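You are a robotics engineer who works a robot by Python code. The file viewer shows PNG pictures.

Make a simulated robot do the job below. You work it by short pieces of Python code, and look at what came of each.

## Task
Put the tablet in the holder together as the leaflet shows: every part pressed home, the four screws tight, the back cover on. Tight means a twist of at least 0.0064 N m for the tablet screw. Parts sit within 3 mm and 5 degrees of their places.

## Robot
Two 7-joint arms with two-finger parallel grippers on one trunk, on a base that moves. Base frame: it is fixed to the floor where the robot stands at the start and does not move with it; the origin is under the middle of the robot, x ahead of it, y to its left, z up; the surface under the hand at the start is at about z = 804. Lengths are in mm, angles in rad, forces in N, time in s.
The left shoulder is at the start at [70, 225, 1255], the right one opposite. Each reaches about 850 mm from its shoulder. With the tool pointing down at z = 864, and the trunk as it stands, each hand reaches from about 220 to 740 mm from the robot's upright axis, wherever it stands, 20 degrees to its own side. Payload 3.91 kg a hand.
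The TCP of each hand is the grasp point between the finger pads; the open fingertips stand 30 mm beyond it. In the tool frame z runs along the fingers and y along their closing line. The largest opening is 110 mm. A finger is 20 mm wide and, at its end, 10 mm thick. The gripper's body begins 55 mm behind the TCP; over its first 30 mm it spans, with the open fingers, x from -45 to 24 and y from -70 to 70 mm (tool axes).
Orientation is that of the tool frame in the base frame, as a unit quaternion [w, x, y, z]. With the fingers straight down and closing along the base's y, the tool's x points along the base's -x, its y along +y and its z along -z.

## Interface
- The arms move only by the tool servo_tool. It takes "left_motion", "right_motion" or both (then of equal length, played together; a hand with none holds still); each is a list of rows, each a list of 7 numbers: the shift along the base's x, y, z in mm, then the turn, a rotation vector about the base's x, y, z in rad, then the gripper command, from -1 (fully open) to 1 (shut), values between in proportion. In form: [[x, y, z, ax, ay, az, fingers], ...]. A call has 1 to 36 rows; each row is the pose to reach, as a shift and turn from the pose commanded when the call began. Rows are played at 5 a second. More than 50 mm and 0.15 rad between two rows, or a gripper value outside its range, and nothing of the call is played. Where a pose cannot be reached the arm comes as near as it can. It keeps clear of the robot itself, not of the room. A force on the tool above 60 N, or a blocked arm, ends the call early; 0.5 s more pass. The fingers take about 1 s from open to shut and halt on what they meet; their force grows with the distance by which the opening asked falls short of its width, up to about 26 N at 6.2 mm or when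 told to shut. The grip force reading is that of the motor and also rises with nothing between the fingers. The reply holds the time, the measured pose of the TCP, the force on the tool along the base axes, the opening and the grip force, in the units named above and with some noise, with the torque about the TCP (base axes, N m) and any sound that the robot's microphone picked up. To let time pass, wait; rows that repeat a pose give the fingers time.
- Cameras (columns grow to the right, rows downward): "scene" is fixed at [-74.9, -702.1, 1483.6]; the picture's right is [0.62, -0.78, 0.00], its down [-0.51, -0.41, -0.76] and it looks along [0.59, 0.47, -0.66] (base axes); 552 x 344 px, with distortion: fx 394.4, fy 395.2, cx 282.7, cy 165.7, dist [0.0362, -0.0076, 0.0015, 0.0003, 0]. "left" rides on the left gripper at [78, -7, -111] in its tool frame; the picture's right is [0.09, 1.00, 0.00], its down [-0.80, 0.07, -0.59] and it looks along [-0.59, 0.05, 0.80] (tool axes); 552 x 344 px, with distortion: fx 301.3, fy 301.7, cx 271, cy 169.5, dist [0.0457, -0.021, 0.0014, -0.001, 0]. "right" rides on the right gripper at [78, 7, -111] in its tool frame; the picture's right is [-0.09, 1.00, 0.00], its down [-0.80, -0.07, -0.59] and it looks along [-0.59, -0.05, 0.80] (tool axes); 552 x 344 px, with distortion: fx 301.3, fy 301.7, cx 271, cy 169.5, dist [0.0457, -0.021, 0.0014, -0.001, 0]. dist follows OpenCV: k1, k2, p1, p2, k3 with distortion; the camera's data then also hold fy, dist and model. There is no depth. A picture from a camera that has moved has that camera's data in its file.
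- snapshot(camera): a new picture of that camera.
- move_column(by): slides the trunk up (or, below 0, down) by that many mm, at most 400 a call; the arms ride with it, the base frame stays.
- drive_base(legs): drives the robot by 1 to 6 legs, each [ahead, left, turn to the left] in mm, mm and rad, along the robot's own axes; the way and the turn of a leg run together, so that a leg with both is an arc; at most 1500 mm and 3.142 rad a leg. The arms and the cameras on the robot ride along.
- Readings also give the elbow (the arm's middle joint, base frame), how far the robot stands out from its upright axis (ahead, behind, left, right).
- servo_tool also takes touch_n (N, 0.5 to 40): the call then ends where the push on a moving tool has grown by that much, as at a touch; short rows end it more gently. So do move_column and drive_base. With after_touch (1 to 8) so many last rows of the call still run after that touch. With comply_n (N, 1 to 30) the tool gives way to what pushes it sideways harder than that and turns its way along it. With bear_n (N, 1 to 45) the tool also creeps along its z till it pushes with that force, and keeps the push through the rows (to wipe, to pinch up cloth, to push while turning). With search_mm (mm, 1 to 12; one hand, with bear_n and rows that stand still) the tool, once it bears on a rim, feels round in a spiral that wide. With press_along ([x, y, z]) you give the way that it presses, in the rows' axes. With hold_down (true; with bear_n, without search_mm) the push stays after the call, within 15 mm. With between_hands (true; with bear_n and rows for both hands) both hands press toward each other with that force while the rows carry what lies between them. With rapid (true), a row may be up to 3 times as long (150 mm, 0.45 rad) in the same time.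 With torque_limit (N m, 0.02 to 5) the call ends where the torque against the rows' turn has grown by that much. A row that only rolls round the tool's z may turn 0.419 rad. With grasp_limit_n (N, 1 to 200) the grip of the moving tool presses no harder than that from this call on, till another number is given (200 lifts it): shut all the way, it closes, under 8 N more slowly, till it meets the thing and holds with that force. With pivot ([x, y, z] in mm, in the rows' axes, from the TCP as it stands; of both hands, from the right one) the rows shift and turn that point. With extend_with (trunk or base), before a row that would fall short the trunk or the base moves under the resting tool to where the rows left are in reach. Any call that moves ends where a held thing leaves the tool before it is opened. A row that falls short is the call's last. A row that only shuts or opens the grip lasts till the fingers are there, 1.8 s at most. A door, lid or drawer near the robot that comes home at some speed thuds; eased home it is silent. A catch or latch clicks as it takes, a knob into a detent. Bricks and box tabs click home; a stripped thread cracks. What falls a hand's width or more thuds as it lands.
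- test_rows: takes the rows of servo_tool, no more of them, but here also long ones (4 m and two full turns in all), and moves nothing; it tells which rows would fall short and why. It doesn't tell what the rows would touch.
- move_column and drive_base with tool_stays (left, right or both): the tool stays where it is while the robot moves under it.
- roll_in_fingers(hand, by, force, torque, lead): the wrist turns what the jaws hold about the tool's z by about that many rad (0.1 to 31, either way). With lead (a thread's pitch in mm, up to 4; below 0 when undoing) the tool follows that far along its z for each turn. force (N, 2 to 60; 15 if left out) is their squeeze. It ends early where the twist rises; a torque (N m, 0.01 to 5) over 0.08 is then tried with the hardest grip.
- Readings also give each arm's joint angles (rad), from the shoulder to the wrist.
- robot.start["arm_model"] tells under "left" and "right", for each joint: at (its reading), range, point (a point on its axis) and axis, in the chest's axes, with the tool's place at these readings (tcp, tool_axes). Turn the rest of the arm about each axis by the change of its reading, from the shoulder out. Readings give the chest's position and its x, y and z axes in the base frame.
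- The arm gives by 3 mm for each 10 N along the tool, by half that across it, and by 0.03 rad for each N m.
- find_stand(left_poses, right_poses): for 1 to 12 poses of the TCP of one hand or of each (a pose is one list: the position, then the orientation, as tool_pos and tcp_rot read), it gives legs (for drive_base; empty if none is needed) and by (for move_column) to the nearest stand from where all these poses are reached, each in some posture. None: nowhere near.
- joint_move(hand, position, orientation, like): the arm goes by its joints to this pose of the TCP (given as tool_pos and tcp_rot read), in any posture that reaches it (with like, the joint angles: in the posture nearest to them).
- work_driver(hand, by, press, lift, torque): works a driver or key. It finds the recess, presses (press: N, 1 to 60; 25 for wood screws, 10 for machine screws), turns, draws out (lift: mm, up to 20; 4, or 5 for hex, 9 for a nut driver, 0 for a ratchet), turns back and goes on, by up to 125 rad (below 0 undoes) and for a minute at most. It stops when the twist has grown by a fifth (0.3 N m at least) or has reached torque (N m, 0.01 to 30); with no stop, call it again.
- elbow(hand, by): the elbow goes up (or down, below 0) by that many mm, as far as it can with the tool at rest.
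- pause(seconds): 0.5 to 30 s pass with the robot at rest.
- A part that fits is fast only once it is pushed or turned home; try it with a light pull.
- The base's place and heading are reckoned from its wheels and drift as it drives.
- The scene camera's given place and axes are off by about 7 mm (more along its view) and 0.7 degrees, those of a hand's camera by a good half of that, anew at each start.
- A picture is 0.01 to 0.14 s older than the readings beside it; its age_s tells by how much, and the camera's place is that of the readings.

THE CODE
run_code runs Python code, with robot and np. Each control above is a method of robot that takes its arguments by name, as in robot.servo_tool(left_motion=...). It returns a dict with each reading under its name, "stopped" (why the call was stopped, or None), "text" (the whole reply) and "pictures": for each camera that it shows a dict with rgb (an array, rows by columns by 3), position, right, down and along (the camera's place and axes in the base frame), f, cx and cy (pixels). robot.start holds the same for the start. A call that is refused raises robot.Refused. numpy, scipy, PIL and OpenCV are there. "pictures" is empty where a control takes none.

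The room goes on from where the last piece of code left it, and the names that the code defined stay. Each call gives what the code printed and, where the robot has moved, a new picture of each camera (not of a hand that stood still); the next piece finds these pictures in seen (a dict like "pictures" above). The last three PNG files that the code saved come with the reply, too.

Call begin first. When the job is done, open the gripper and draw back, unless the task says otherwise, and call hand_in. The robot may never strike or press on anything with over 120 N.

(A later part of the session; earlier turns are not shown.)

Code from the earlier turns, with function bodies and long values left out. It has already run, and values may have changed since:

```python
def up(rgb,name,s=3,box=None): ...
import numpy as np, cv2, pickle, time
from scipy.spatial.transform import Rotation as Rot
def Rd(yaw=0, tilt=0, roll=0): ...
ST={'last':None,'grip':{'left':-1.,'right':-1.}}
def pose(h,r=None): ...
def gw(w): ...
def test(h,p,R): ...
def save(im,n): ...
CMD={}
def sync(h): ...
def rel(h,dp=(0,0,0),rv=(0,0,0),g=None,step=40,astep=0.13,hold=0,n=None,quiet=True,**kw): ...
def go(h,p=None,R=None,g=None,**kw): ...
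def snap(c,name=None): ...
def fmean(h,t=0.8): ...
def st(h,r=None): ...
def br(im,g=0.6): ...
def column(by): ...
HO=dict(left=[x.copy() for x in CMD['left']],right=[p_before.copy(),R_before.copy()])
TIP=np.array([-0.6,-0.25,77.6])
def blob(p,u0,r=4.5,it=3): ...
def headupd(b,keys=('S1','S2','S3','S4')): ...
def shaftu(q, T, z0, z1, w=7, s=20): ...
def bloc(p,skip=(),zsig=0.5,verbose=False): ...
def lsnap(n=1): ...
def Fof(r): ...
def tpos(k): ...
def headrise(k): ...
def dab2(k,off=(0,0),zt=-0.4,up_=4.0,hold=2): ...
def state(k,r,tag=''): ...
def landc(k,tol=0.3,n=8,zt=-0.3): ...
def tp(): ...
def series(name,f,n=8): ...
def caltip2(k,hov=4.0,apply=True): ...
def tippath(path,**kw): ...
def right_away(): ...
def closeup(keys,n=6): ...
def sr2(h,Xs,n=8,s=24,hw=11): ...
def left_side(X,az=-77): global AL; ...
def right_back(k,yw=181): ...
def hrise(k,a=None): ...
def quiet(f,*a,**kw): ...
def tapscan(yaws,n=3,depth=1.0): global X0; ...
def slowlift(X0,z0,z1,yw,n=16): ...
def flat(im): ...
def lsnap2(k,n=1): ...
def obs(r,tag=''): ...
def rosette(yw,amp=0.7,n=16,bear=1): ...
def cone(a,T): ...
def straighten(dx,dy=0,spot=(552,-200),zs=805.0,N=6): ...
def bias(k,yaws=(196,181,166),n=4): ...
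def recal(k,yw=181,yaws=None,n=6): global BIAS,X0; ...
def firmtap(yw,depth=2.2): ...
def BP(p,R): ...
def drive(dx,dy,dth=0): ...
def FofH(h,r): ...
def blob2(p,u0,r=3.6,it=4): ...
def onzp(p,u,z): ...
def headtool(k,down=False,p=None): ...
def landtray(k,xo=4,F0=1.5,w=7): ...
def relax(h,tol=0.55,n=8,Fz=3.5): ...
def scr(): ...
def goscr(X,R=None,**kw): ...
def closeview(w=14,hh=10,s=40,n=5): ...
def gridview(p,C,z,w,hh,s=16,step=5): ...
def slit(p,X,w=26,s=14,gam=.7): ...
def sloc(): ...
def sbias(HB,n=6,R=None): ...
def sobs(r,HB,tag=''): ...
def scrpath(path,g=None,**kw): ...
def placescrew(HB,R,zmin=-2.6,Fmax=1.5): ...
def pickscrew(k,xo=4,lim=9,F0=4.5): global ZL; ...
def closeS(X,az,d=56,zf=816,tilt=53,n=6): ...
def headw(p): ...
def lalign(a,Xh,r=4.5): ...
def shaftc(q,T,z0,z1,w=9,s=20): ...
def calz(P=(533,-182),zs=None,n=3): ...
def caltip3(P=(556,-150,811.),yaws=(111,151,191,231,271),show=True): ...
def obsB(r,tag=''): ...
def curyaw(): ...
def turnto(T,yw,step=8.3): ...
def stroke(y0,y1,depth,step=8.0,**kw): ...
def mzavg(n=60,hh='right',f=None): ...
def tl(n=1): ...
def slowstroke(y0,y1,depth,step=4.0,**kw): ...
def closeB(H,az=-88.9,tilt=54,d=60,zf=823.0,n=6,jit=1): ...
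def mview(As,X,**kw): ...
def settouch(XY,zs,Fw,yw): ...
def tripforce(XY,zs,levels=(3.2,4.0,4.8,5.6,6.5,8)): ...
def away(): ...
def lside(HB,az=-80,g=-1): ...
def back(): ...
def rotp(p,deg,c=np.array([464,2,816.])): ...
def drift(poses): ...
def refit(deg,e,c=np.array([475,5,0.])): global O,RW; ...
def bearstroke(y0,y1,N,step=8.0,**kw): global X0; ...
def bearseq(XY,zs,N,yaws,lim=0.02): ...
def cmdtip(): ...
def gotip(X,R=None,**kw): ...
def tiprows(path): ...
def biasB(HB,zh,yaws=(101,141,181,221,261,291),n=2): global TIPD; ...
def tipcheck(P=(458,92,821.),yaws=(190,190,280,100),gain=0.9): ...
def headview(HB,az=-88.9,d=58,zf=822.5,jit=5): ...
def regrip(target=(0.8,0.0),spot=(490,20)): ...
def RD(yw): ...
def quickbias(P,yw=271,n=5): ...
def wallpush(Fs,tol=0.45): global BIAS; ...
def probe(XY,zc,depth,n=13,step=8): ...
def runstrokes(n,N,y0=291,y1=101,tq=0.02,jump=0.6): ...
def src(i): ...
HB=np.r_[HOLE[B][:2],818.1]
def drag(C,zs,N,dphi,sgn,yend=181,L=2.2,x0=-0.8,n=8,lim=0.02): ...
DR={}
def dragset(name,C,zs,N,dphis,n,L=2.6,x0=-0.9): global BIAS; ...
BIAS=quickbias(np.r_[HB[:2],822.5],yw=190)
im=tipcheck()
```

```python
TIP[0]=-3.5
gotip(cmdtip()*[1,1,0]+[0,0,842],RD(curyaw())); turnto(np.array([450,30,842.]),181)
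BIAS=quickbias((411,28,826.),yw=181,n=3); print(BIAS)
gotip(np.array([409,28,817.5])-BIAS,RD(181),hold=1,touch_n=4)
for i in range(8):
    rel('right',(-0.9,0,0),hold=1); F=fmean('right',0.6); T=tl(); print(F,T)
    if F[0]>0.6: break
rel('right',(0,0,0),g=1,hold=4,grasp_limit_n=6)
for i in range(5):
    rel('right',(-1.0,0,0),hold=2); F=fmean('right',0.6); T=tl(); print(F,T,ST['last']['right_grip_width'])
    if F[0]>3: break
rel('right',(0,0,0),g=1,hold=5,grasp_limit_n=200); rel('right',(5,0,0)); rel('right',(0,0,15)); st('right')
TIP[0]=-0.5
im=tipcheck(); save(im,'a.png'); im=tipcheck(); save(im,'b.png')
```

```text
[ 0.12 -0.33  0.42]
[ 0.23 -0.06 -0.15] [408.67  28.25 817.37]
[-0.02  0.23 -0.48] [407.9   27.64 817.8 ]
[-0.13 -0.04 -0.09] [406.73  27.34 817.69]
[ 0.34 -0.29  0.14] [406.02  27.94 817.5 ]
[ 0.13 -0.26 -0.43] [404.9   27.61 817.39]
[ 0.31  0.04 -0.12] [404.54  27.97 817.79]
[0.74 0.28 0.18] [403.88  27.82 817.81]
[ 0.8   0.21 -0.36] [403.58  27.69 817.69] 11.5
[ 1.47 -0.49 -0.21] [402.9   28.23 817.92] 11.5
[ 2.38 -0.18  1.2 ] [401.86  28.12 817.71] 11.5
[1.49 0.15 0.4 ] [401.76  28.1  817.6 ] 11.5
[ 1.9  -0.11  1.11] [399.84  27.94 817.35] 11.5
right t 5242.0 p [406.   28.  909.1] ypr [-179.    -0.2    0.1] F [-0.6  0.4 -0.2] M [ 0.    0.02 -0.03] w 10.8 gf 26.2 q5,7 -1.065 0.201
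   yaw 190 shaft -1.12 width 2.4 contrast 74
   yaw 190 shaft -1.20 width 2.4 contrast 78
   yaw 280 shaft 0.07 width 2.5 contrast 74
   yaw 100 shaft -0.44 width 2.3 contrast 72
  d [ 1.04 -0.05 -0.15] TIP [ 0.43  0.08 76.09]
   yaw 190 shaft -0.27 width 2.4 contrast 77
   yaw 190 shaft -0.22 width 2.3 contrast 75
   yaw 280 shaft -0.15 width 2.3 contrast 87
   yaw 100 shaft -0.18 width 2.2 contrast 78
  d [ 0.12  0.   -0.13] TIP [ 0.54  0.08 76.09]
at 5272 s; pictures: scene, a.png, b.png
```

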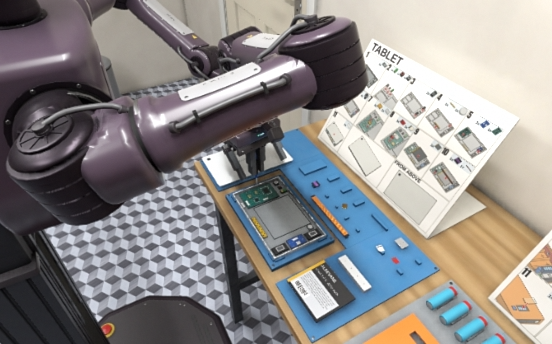

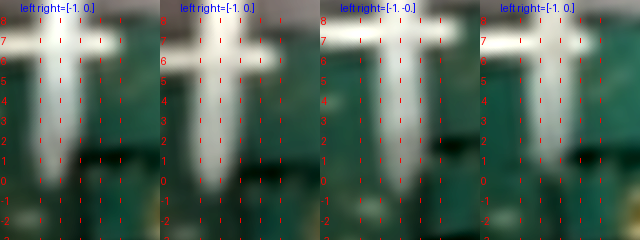

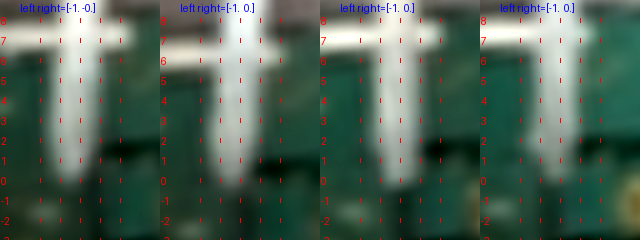

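```python
def dragset(name,C,zs,N,dphis,n,L=2.6,x0=-0.9):
    global BIAS
    bad=0
    for k in range(n):
        for dphi in dphis:
            sgn=(-1)**k; yend=181; u=sgn*Rd(yend+dphi*0.3)[:,1]; u[2]=0; v=np.cross([0,0,1.],u)
            S=np.r_[C[:2],zs-0.1]-BIAS+u*x0; y0=yend+dphi; m=8
            turnto(S+[0,0,2.0],y0); tippath([(S,y0)]*2); Z=cmdtip()
            path=[(Z,y0)]*4+[(Z+u*L*(i+1)/m,y0-dphi*(i+1)/m) for i in range(m)]; path+=[path[-1]]*5
            kw=dict(torque_limit=0.02) if dphi else {}
            r=tippath(path,bear_n=N,press_along=[0,0,-1],**kw); F=Fof(r); T=tl(); t=T-np.r_[C[:2],zs]
            if not r['stopped']: CMD['right'][0]=CMD['right'][0]+[0,0,T[2]-0.3*F[2]-BIAS[2]-cmdtip()[2]]
            rel('right',(0,0,2.8),n=1)
            e=t*[1,1,0]-u*(L+x0)-F*[1,1,0]*0.9
            print('  %s dphi %3d sgn %2d Fdrag %5.2f Fz %4.1f along %5.2f cross %5.2f z %5.2f'%(name,dphi,sgn,-F@u,F[2],t@u,t@v,t[2]),r['stopped'] or '')
            if r['stopped']: BIAS=quickbias(np.r_[C[:2],zs+4],yw=190); continue
            BIAS=BIAS+0.3*e
            if t[2]>-0.35: DR.setdefault((name,dphi,N),[]).append((-F@u,F[2],t@u,t[2],sgn))
            else: bad+=1
            if bad>3: return
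DR.pop(('head',0,3.0)); DR.pop(('head',30,3.0))
gotip(np.r_[HB[:2],828],RD(curyaw()))
BIAS=quickbias(np.r_[HB[:2],822.5],yw=190,n=7); print(BIAS)
dragset('head',HB,818.62,3.0,(0,30),8,L=1.9,x0=-0.7)
for k,v in DR.items():
    if len(k)==3: print(k,len(v),np.mean(v,0),np.std(v,0))
```

```text
[ 1.12 -0.2   0.44]
  head dphi   0 sgn  1 Fdrag  1.25 Fz  3.0 along  0.75 cross  0.68 z  0.33 
  head dphi  30 sgn  1 Fdrag  2.58 Fz  2.9 along -1.13 cross  0.55 z -0.65 
  head dphi   0 sgn -1 Fdrag -0.60 Fz  1.6 along  2.22 cross -0.32 z -0.58 
  head dphi  30 sgn -1 Fdrag  0.56 Fz  2.1 along  1.53 cross  0.06 z -0.70 
  head dphi   0 sgn  1 Fdrag  0.81 Fz  2.9 along  0.57 cross -0.33 z  0.30 
  head dphi  30 sgn  1 Fdrag  0.39 Fz  3.2 along  1.47 cross -0.33 z  0.20 
  head dphi   0 sgn -1 Fdrag  1.12 Fz  2.6 along  0.34 cross  0.36 z  0.13 
  head dphi  30 sgn -1 Fdrag  0.35 Fz  2.6 along  0.79 cross  0.43 z  0.14 
  head dphi   0 sgn  1 Fdrag  1.28 Fz  2.9 along  0.71 cross -0.19 z  0.13 
  head dphi  30 sgn  1 Fdrag  0.30 Fz  3.0 along  0.95 cross -0.09 z  0.17 
  head dphi   0 sgn -1 Fdrag  0.70 Fz  2.9 along  0.96 cross  0.50 z  0.15 
  head dphi  30 sgn -1 Fdrag  0.43 Fz  3.0 along  1.15 cross  0.58 z  0.17 
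  head dphi   0 sgn  1 Fdrag  1.20 Fz  2.7 along  1.19 cross -0.02 z  0.29 
  head dphi  30 sgn  1 Fdrag -0.61 Fz  3.0 along  1.29 cross  0.27 z  0.21 
  head dphi   0 sgn -1 Fdrag  0.95 Fz  2.7 along  0.69 cross  0.27 z  0.14 
  head dphi  30 sgn -1 Fdrag  0.30 Fz  2.9 along  0.54 cross  0.16 z  0.27 
('floor', 0, 3.0) 8 [ 0.57  2.81  1.45 -0.24  0.  ] [0.18 0.23 0.34 0.03 1.  ]
('floor', 30, 3.0) 8 [-0.05  2.91  1.45 -0.24  0.  ] [0.33 0.19 0.33 0.01 1.  ]
('head', 0, 3.0) 7 [1.05 2.81 0.74 0.21 0.14] [0.21 0.14 0.25 0.08 0.99]
('head', 30, 3.0) 6 [0.19 2.96 1.03 0.19 0.  ] [0.36 0.17 0.31 0.04 1.  ]
at 5378 s; pictures: scene, right
```

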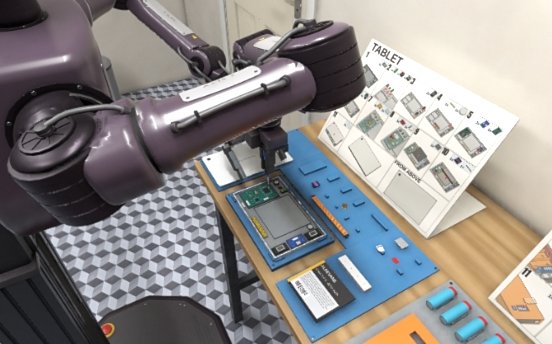

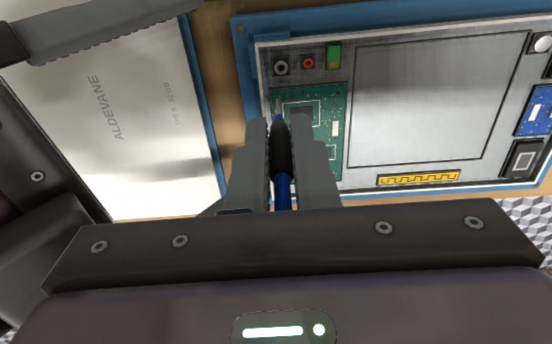

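```python
rel('right',(0,0,40)); gotip(np.array([480,-80,900.]),RD(181))
go('left',CMD['left'][0]+[0,20,60]); go('left',(500,300,980),Rd(-60,10))
r=drive(3.5,-81.5); print(r['chest position'])
column(1264-r['chest position'][2]); st('right'); st('left')
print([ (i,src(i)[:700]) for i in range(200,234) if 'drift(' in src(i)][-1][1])
```

```text
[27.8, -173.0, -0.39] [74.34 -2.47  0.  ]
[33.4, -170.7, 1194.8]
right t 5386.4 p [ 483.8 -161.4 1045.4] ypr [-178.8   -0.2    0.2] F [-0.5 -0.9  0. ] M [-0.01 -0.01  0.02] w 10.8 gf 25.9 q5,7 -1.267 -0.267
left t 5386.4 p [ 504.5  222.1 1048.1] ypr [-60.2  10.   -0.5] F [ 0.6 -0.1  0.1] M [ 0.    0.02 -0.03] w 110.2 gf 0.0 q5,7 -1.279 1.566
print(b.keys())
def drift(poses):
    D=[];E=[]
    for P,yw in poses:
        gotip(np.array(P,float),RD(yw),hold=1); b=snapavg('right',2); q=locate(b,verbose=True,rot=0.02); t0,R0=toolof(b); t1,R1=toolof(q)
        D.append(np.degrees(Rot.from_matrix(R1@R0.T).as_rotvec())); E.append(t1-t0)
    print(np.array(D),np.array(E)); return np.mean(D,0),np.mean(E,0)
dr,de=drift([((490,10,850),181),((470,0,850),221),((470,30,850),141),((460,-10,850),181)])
at 5386 s; pictures: scene, right, left
```

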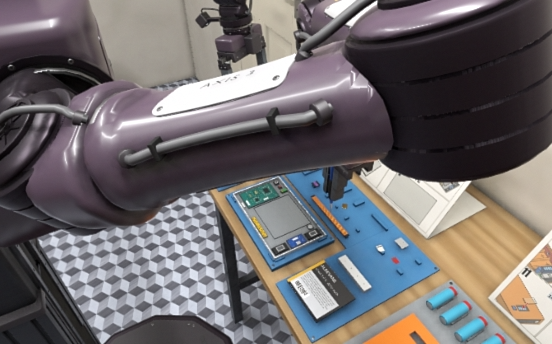

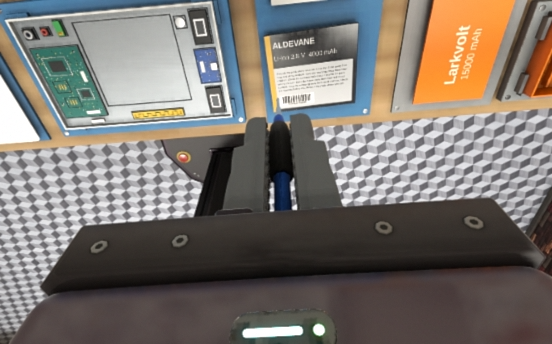

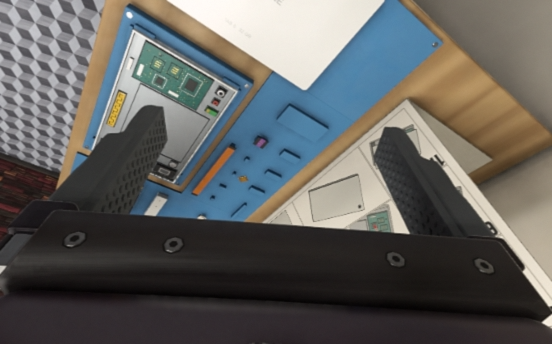

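```python
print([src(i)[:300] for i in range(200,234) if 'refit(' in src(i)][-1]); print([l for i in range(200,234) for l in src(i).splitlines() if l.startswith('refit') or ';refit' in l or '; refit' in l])
sync('left'); sync('right'); go('left',(500,330,1000),Rd(-30))
gotip(np.array([490,0,900.]),RD(181))
dr,de=drift([((490,10,855),181),((470,0,850),221),((470,30,850),141),((460,-10,850),181)])
```

```text
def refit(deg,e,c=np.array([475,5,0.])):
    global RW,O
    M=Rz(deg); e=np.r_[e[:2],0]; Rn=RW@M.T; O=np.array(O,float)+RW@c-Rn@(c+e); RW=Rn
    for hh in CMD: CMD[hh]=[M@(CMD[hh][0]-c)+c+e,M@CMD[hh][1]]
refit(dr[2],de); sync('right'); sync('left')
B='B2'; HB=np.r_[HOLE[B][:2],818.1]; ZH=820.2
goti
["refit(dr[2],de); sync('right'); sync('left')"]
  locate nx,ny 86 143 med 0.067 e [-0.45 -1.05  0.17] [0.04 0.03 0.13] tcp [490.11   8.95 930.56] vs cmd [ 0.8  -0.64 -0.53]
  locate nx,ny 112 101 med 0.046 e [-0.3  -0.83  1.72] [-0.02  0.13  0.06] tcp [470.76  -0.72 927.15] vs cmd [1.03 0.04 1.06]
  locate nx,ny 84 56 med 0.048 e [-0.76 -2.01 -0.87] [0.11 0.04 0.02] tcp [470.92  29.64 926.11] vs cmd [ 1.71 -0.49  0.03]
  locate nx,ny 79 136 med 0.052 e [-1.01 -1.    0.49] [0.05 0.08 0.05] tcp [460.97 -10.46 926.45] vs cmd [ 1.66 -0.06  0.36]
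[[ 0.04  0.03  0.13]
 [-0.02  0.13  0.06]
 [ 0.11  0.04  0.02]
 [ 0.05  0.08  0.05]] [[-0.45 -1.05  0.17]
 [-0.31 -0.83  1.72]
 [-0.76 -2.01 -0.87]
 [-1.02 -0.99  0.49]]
at 5396 s; pictures: scene, right, left
```

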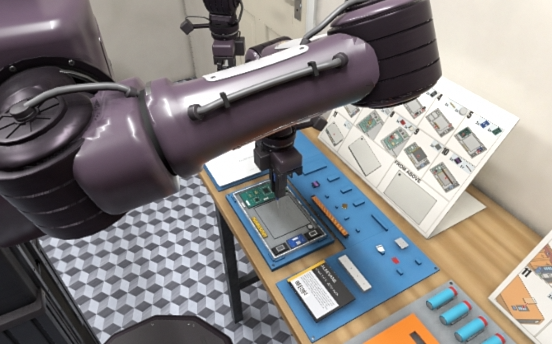

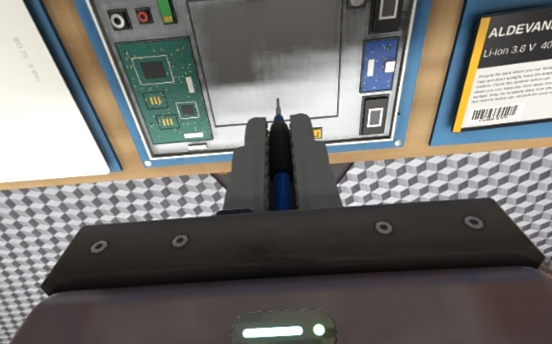

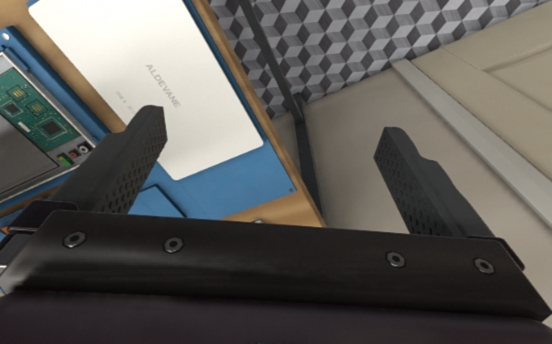

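```python
refit(dr[2],de); sync('right'); sync('left')
ii=[i for i in range(80,106) if 'HO' in src(i) or 'DRV_PICK' in src(i)]
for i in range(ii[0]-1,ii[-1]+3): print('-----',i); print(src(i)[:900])
```

```text
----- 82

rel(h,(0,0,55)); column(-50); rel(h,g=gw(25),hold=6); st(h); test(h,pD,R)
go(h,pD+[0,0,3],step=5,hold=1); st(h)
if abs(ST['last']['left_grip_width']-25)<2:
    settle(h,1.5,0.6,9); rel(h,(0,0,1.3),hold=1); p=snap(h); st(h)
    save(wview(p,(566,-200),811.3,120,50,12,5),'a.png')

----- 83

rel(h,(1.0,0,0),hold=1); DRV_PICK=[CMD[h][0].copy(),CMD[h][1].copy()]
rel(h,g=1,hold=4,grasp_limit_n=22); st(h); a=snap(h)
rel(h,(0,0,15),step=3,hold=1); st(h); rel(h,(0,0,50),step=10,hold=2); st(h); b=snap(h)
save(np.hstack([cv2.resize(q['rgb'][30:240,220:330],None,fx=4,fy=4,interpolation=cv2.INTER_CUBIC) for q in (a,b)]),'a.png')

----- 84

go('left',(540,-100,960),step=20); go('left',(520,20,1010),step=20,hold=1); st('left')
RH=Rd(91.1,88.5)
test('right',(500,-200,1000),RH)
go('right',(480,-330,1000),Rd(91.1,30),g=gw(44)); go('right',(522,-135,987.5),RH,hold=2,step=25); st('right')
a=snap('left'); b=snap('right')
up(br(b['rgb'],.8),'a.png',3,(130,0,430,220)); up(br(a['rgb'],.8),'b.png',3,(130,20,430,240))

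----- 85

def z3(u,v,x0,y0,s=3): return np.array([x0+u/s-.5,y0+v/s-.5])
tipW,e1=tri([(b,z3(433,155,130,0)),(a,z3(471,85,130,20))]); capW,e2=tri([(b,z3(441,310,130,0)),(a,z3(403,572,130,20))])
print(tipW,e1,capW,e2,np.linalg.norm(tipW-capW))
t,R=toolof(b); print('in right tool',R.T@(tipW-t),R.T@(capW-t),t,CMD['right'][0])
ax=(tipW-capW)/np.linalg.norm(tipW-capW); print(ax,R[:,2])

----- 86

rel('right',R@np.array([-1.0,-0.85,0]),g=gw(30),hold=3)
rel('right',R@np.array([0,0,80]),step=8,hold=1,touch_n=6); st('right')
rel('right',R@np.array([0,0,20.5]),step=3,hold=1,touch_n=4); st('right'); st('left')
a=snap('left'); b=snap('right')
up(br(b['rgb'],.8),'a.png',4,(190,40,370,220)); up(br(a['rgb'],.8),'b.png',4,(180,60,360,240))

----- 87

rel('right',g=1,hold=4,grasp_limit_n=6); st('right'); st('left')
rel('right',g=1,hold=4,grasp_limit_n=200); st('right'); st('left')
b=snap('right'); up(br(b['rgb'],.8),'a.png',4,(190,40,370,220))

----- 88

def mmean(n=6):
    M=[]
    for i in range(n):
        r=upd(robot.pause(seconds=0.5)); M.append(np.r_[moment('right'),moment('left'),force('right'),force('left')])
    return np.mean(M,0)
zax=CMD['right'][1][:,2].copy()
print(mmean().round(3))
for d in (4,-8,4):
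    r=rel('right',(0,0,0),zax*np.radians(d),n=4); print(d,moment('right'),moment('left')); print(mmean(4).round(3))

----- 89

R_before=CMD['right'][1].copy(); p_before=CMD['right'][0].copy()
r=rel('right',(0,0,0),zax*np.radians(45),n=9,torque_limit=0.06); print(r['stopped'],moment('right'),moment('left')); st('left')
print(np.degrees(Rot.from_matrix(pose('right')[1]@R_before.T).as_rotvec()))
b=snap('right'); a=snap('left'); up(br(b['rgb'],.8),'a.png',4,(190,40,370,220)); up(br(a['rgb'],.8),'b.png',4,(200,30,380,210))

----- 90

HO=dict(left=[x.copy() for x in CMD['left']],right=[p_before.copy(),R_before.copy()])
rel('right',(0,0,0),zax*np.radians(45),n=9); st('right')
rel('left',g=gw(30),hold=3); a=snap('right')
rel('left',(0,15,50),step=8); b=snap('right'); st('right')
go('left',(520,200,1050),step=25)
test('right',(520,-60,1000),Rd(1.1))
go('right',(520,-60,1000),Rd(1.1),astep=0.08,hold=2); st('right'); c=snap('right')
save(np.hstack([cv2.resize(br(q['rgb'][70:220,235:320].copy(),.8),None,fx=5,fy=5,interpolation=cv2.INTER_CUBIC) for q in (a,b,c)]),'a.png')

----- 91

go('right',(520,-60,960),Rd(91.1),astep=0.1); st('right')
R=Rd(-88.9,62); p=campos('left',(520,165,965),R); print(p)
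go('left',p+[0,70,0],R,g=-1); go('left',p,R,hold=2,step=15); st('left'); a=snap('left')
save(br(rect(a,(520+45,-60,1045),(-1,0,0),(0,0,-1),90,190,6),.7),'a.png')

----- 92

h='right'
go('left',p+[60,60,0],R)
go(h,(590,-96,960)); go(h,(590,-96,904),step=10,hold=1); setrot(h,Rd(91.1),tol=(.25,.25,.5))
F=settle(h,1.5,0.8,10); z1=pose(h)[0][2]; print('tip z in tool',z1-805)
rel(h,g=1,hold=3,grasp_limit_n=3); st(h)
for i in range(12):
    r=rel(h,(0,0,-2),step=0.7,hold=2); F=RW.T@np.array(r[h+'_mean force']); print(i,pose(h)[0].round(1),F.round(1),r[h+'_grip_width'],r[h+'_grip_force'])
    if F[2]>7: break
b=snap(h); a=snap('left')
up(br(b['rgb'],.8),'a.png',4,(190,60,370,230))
at 5396 s; pictures: none, as the robot has not moved
```

```python
RB=HO['right'][1]; RH2=Rot.from_rotvec(RB[:,2]*np.pi/2).as_matrix()@RB; print(RH2)
gotip(np.array([500,-60,925.]),RD(181)); turnto(np.array([520,-60,925.]),1.1)
test('right',(520.5,-30.4,985.6),RH2)
go('right',(520.5,-40,985.6),RH2,astep=0.08); go('right',(520.5,-30.4,985.6),RH2,hold=1); st('right')
RLH=HO['left'][1]
go('left',(520,160,1060),RLH,g=gw(30),step=25); go('left',(520,42,1040),RLH,step=15,hold=3); st('left')
a=snap('left'); b=snap('right')
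up(br(b['rgb'],.8),'a.png',3,(130,0,430,220)); up(br(a['rgb'],.8),'b.png',3,(130,20,430,240))
```

```text
[[-1.   -0.   -0.02]
 [-0.02  0.03  1.  ]
 [-0.    1.   -0.03]]
every row is in reach
right t 5407.4 p [521.4 -31.5 984.8] ypr [ 1.3  0.2 88.3] F [-0.4  0.5 -0.1] M [0.01 0.01 0.02] w 10.8 gf 25.7 q5,7 0.054 2.543
left t 5411.9 p [ 520.8   41.4 1037.9] ypr [-88.5  18.1  -0.3] F [ 0.6 -0.5  0.2] M [ 0.02 -0.03  0.04] w 30.5 gf 0.1 q5,7 -1.049 1.4
at 5412 s; pictures: scene, right, left, a.png, b.png
```

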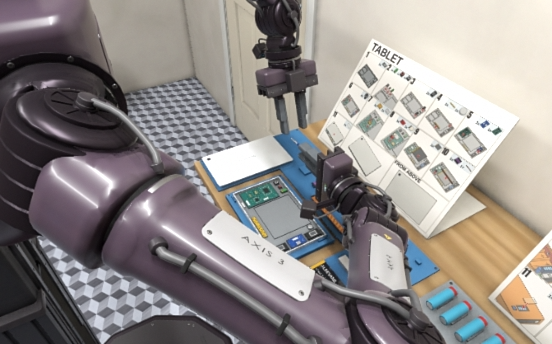

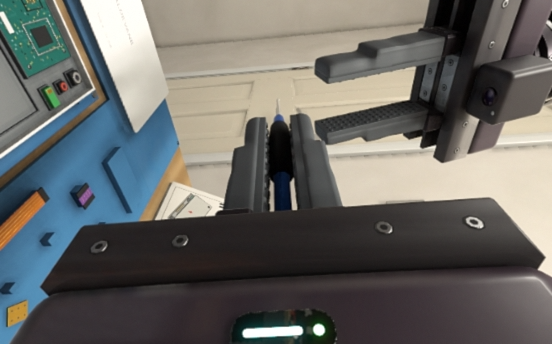

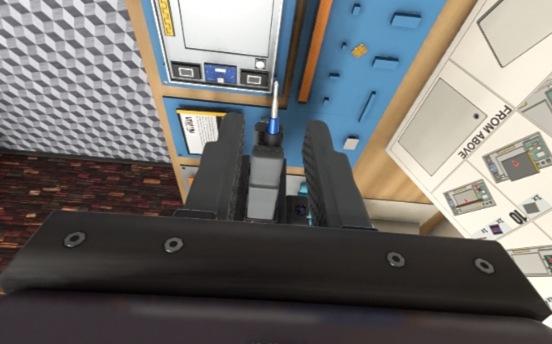

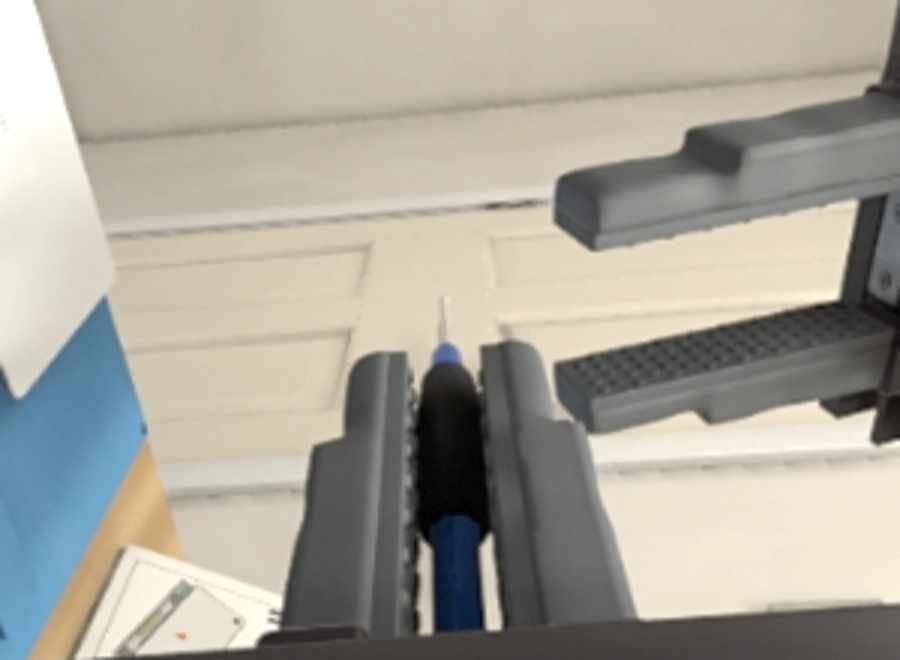

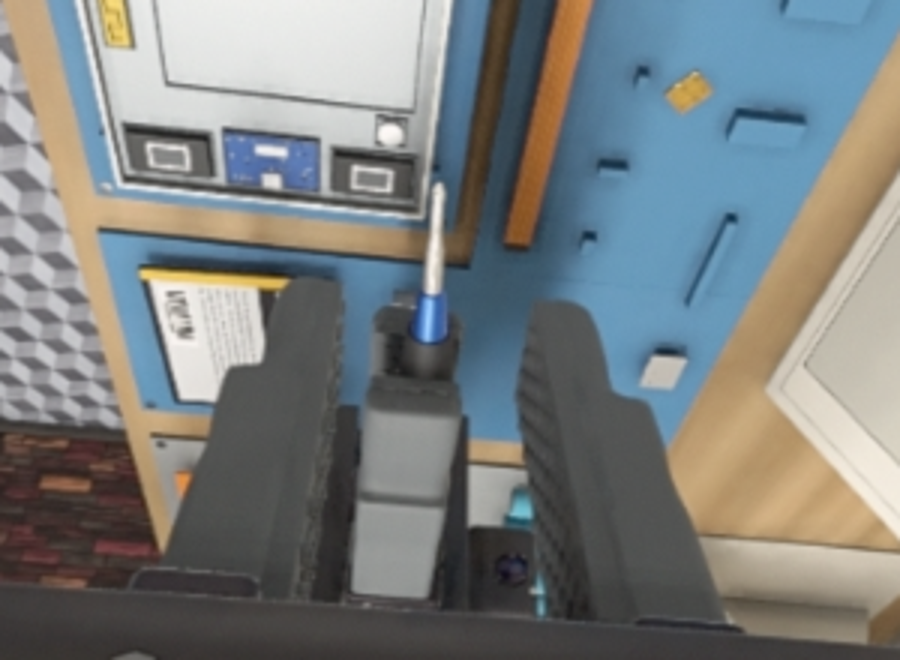

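```python
go('left',(520,27,1010),RLH,step=6,hold=1,touch_n=4); go('left',(520,20.5,1010),RLH,step=2,hold=1,touch_n=3); st('left'); st('right')
a=snap('left'); b=snap('right')
up(br(b['rgb'],.8),'a.png',4,(200,40,400,200)); up(br(a['rgb'],.8),'b.png',4,(190,60,370,220))
```

```text
left t 5415.0 p [ 520.7   19.5 1009. ] ypr [-88.5  18.2  -0.3] F [-0.6 -1.   0. ] M [ 0.01  0.   -0.01] w 30.5 gf 0.0 q5,7 -0.99 1.424
right t 5415.0 p [520.4 -32.1 985.4] ypr [ 1.3  0.2 88.3] F [ 0.   0.7 -1. ] M [-0.03 -0.01  0.01] w 10.8 gf 25.9 q5,7 0.054 2.543
at 5415 s; pictures: scene, left, a.png, b.png
```

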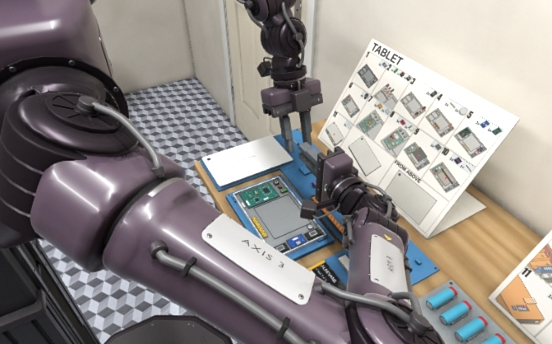

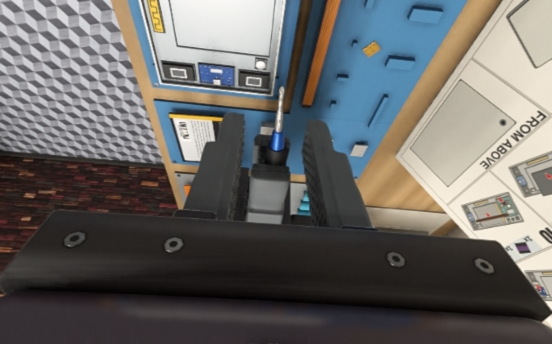

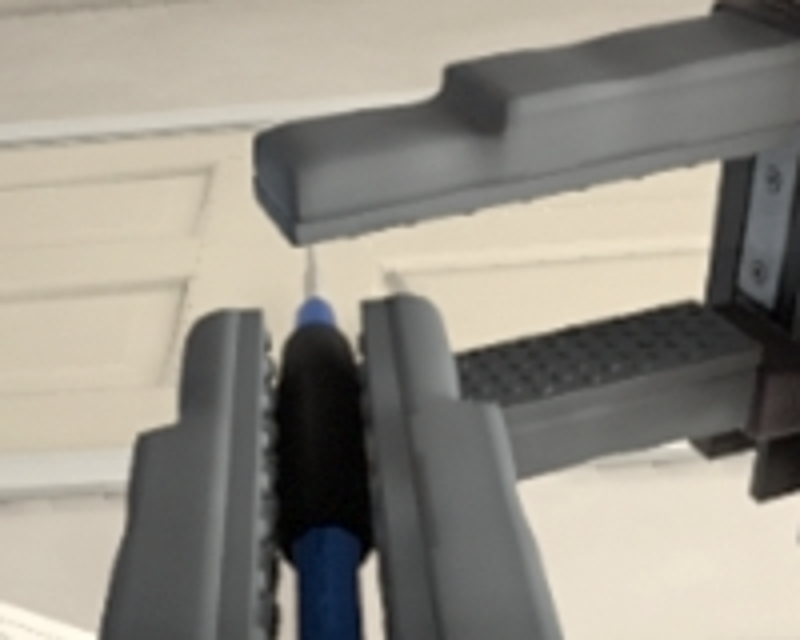

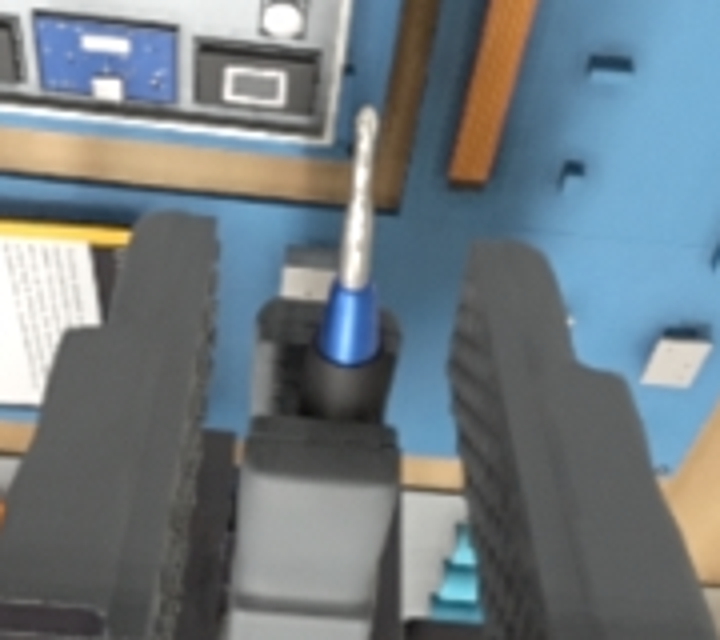

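```python
rel('left',(1.3,-0.5,0),hold=1)
rel('left',g=1,hold=6,grasp_limit_n=18); st('left'); st('right')
wl=ST['last']['left_grip_width']
a=snap('left'); b=snap('right')
up(br(b['rgb'],.8),'a.png',4,(200,40,400,200)); up(br(a['rgb'],.8),'b.png',4,(190,60,370,220))
```

```text
left t 5418.0 p [ 523.    18.6 1008.6] ypr [-88.3  18.   -0.4] F [ 1.9 -0.5 -0.1] M [ 0.02 -0.03  0.07] w 9.4 gf 16.0 q5,7 -0.995 1.426
right t 5418.0 p [520.1 -31.9 985.2] ypr [ 1.4  0.1 88.4] F [-2.6  0.4  0.8] M [0.04 0.01 0.1 ] w 10.8 gf 26.4 q5,7 0.054 2.541
at 5418 s; pictures: scene, left, a.png, b.png
```

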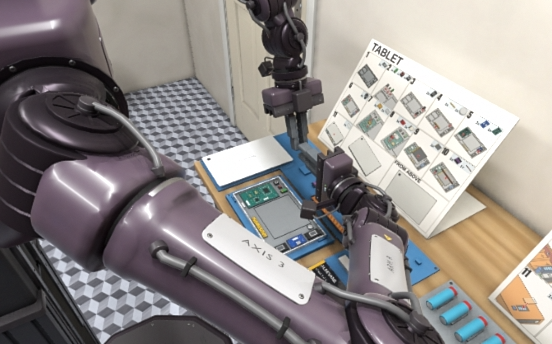

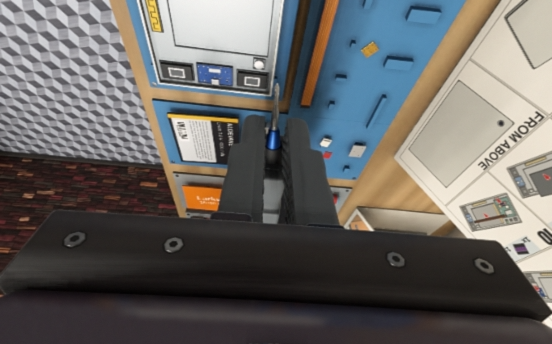

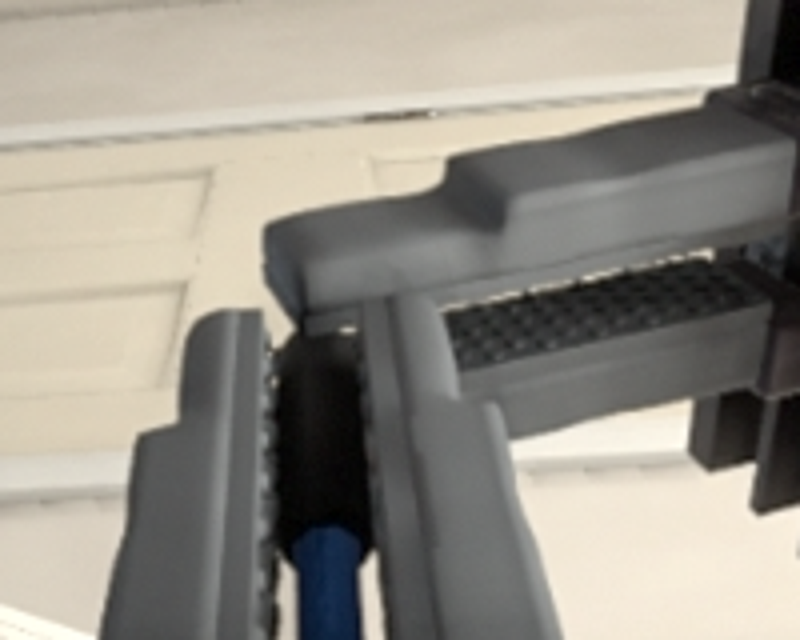

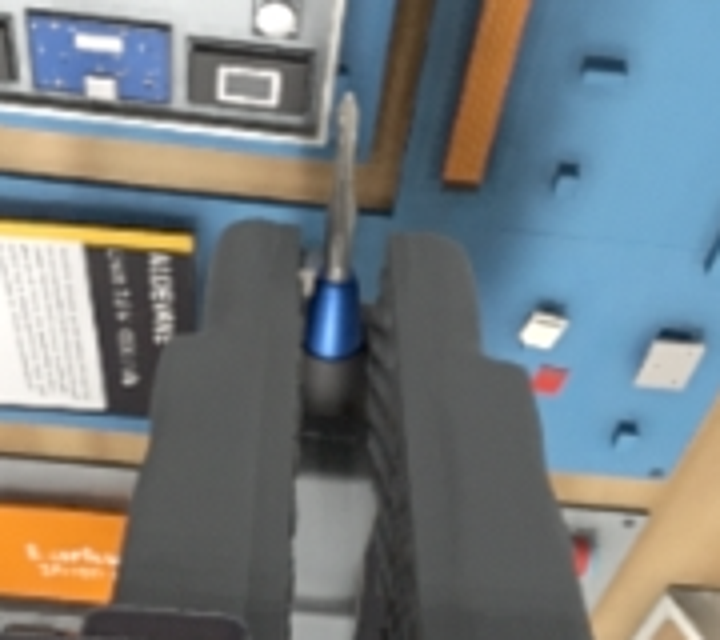

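```python
rel('left',(0.8,0,0),hold=1)
rel('right',g=gw(15.5),hold=5); st('right'); st('left')
zr=CMD['right'][1][:,2].copy()
rel('right',-zr*17,step=3,hold=1); b1=snap('right')
rel('right',g=1,hold=6,grasp_limit_n=15); st('right'); st('left')
b=snap('right'); a=snap('left')
save(np.hstack([cv2.resize(br(q['rgb'][50:210,220:360].copy(),.8),None,fx=4,fy=4,interpolation=cv2.INTER_CUBIC) for q in (b1,b)]),'a.png'); up(br(a['rgb'],.8),'b.png',4,(190,60,370,220))
```

```text
right t 5420.9 p [520.4 -31.7 984.9] ypr [ 1.3  0.2 88.4] F [-0.8 -1.   0. ] M [-0.01 -0.01  0.02] w 15.2 gf 0.0 q5,7 0.054 2.543
left t 5420.9 p [ 522.5   18.7 1008.7] ypr [-88.3  17.9  -0.6] F [-0.1  0.8 -0.2] M [ 0.06 -0.03  0.02] w 9.4 gf 16.2 q5,7 -0.997 1.424
right t 5425.4 p [519.9 -45.7 986.8] ypr [ 1.3  0.1 88.4] F [-1.7  4.3  0.7] M [-0.04 -0.02  0.05] w 11.6 gf 14.4 q5,7 0.044 2.539
left t 5425.4 p [ 524.5   16.3 1009.1] ypr [-88.6  18.2  -0.2] F [ 1.5 -4.8  1.4] M [-0.15 -0.05  0.06] w 4.6 gf 15.3 q5,7 -0.991 1.426
at 5425 s; pictures: scene, right, left, a.png, b.png
```

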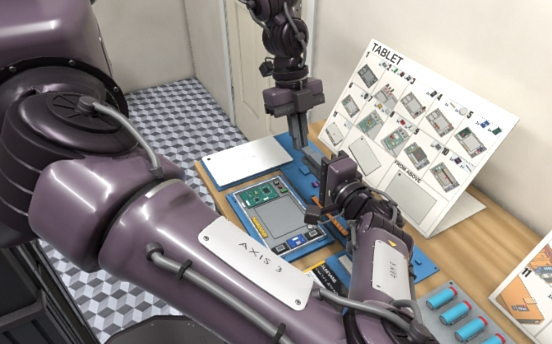

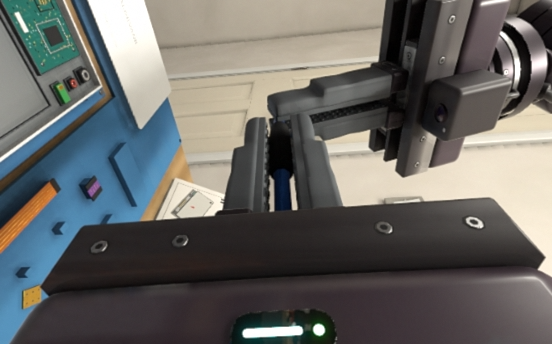

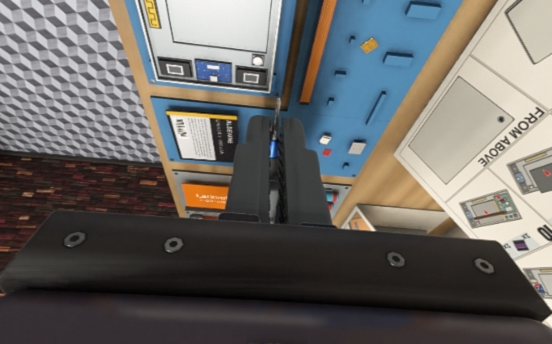

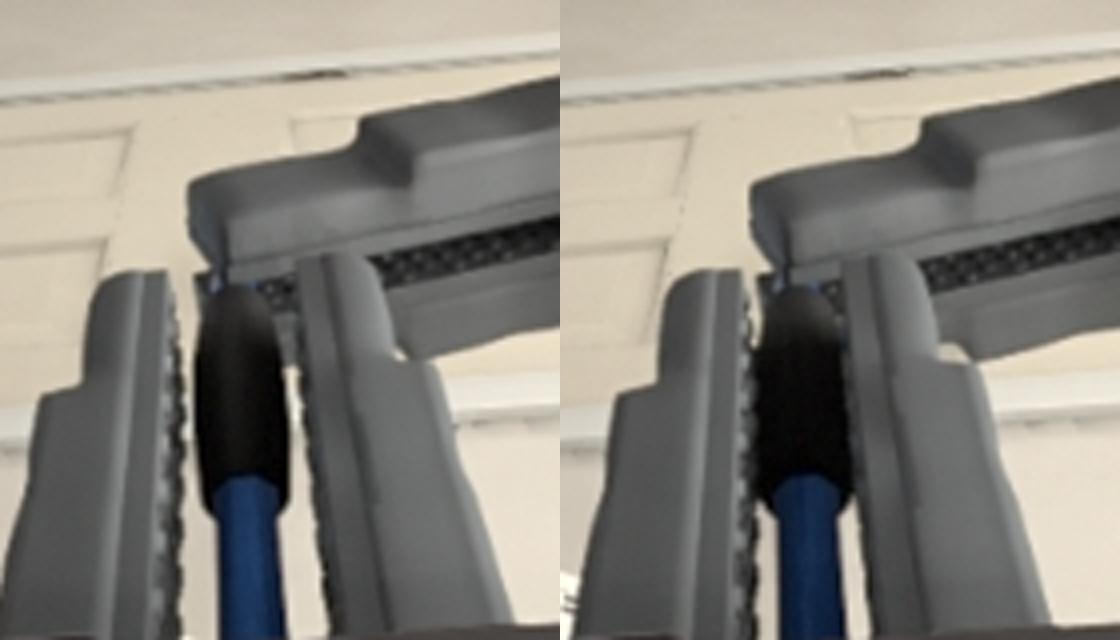

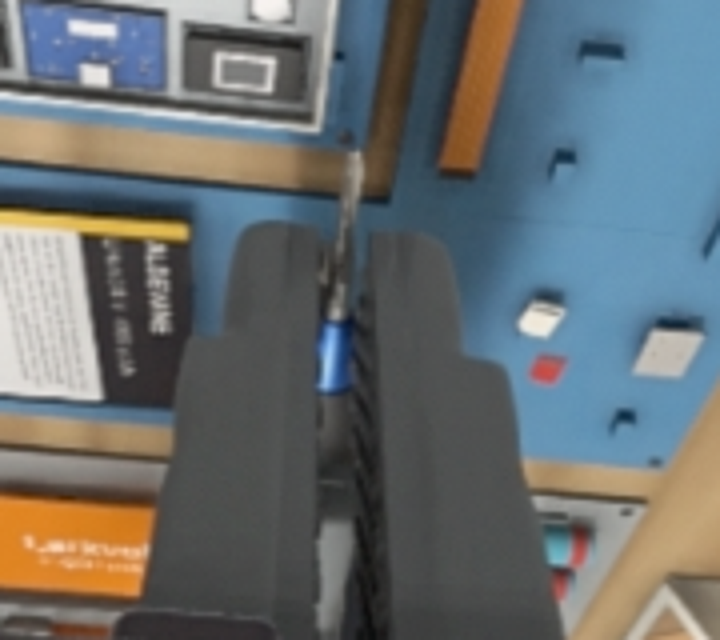

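```python
rel('right',zr*3,hold=1); rel('right',g=1,hold=3,grasp_limit_n=200); st('right'); st('left')
rel('left',g=gw(28),hold=5); st('left'); st('right')
pr=pose('right')[0]; print(pr,CMD['right'][0])
go('left',(CMD['left'][0][0],CMD['right'][0][1]+53,1008.7),step=3,hold=1,touch_n=3); st('left')
go('left',(CMD['left'][0][0],CMD['right'][0][1]+50,1008.7),step=1,hold=1,touch_n=3); st('left')
a=snap('left'); b=snap('right')
up(br(b['rgb'],.8),'a.png',4,(200,40,400,200)); up(br(a['rgb'],.8),'b.png',4,(190,60,370,220))
```

```text
right t 5427.0 p [518.8 -43.9 985.5] ypr [ 1.5  0.1 88.4] F [-2.2  2.4  0.1] M [0.01 0.02 0.04] w 11.0 gf 25.2 q5,7 0.042 2.536
left t 5427.0 p [ 523.    18.2 1009. ] ypr [-88.4  18.   -0.2] F [ 1.7 -1.6  0.5] M [-0.11  0.01  0.07] w 4.6 gf 14.6 q5,7 -0.993 1.426
left t 5429.0 p [ 522.2   17.2 1008.3] ypr [-88.9  17.9  -0.1] F [-0.1  0.1  0.2] M [0.03 0.02 0.03] w 27.9 gf 0.0 q5,7 -0.993 1.417
right t 5429.0 p [520.6 -44.7 987.1] ypr [ 1.2  0.1 88.3] F [-0.1  0.1 -0.1] M [ 0.01 -0.01 -0.01] w 11.0 gf 26.3 q5,7 0.042 2.536
[520.59 -44.73 987.1 ] [520.77 -44.39 985.97]
left t 5430.2 p [ 522.7    6.6 1006.4] ypr [-88.9  17.9  -0.1] F [-0.2  0.8  0.8] M [-0.01  0.03  0.  ] w 27.9 gf 0.1 q5,7 -0.993 1.431
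left t 5431.4 p [ 522.2    3.1 1007.9] ypr [-88.9  17.9  -0.1] F [-0.3  0.9 -0.5] M [ 0.01 -0.01 -0.03] w 27.9 gf 0.0 q5,7 -0.993 1.436
at 5431 s; pictures: scene, left, a.png, b.png
```

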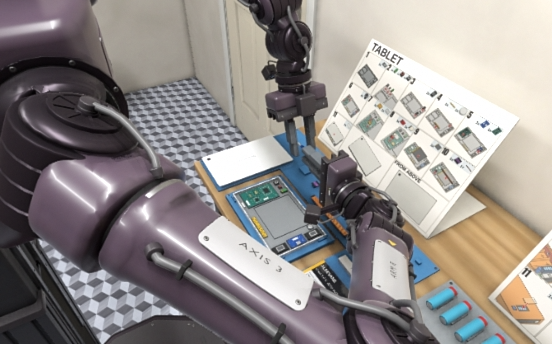

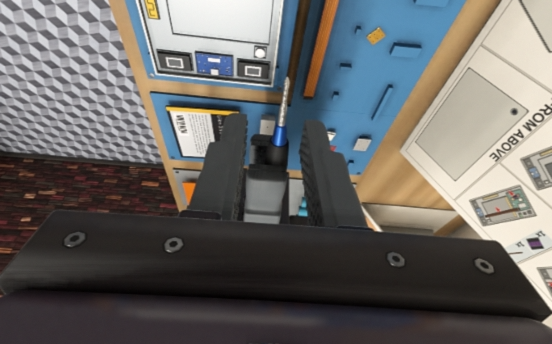

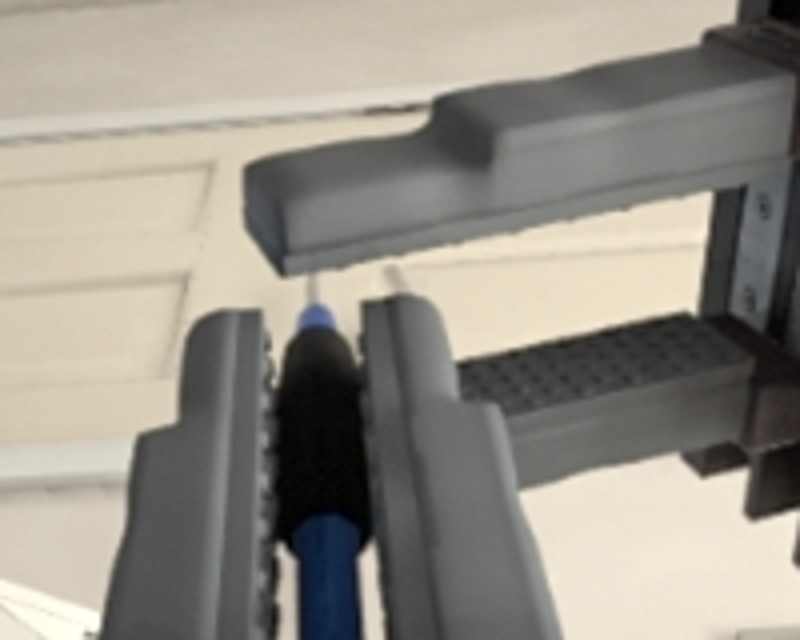

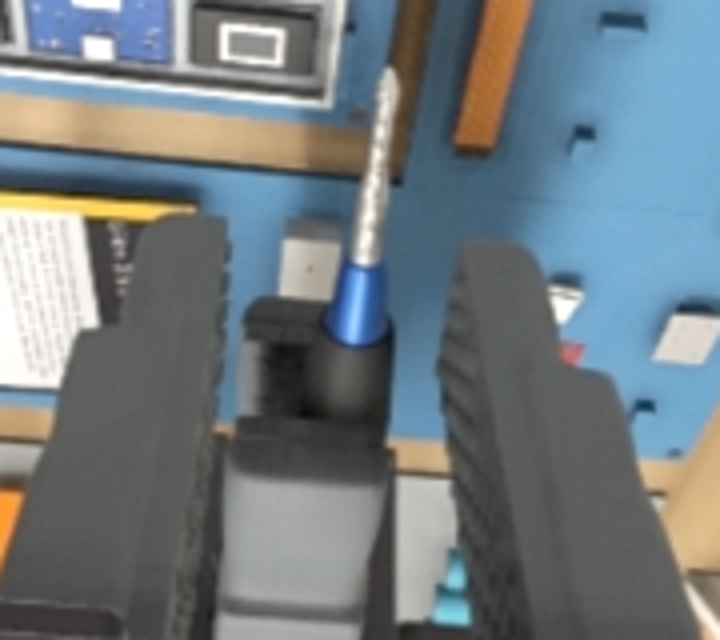

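```python
rel('left',(2.3,0,0),hold=1)
rel('left',g=1,hold=6,grasp_limit_n=22); st('left'); st('right')
if ST['last']['left_grip_width']>8:
    rel('right',g=gw(27),hold=6); st('right'); st('left')
    b1=snap('right')
    rel('right',-zr*8,step=2,hold=1,touch_n=1.5); st('right'); st('left')
b=snap('right'); a=snap('left')
save(np.hstack([cv2.resize(br(q['rgb'][50:210,220:360].copy(),.8),None,fx=4,fy=4,interpolation=cv2.INTER_CUBIC) for q in (b1,b)]),'a.png'); up(br(a['rgb'],.8),'b.png',4,(190,60,370,220))
```

```text
left t 5434.3 p [ 524.7    3.7 1005.6] ypr [-88.8  17.8   0.1] F [0.4 0.6 0.6] M [ 0.04 -0.03  0.08] w 9.7 gf 20.6 q5,7 -0.995 1.433
right t 5434.3 p [520.4 -44.9 987.3] ypr [ 1.2  0.2 88.3] F [-1.4 -0.7  0.6] M [ 0.   -0.01  0.02] w 11.0 gf 25.9 q5,7 0.044 2.536
right t 5436.3 p [520.7 -45.2 986.6] ypr [ 1.1  0.1 88.4] F [0.6 0.1 0.5] M [-0.02  0.01 -0.04] w 27.3 gf 0.1 q5,7 0.044 2.536
left t 5436.3 p [ 524.5    3.6 1005.9] ypr [-88.9  17.9   0.1] F [ 0.4 -0.1 -0.5] M [ 0.02 -0.03  0.02] w 9.7 gf 20.7 q5,7 -0.995 1.431
right t 5437.5 p [521.2 -53.  987.2] ypr [ 1.1  0.1 88.4] F [-0.4  1.1 -0.2] M [0.02 0.01 0.06] w 27.3 gf 0.1 q5,7 0.07 2.552
left t 5437.5 p [ 524.5    3.6 1005.8] ypr [-88.9  17.9   0.1] F [ 0.2  0.4 -0.7] M [ 0.02 -0.    0.  ] w 9.7 gf 20.9 q5,7 -0.993 1.431
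at 5438 s; pictures: scene, right, left, a.png, b.png
```

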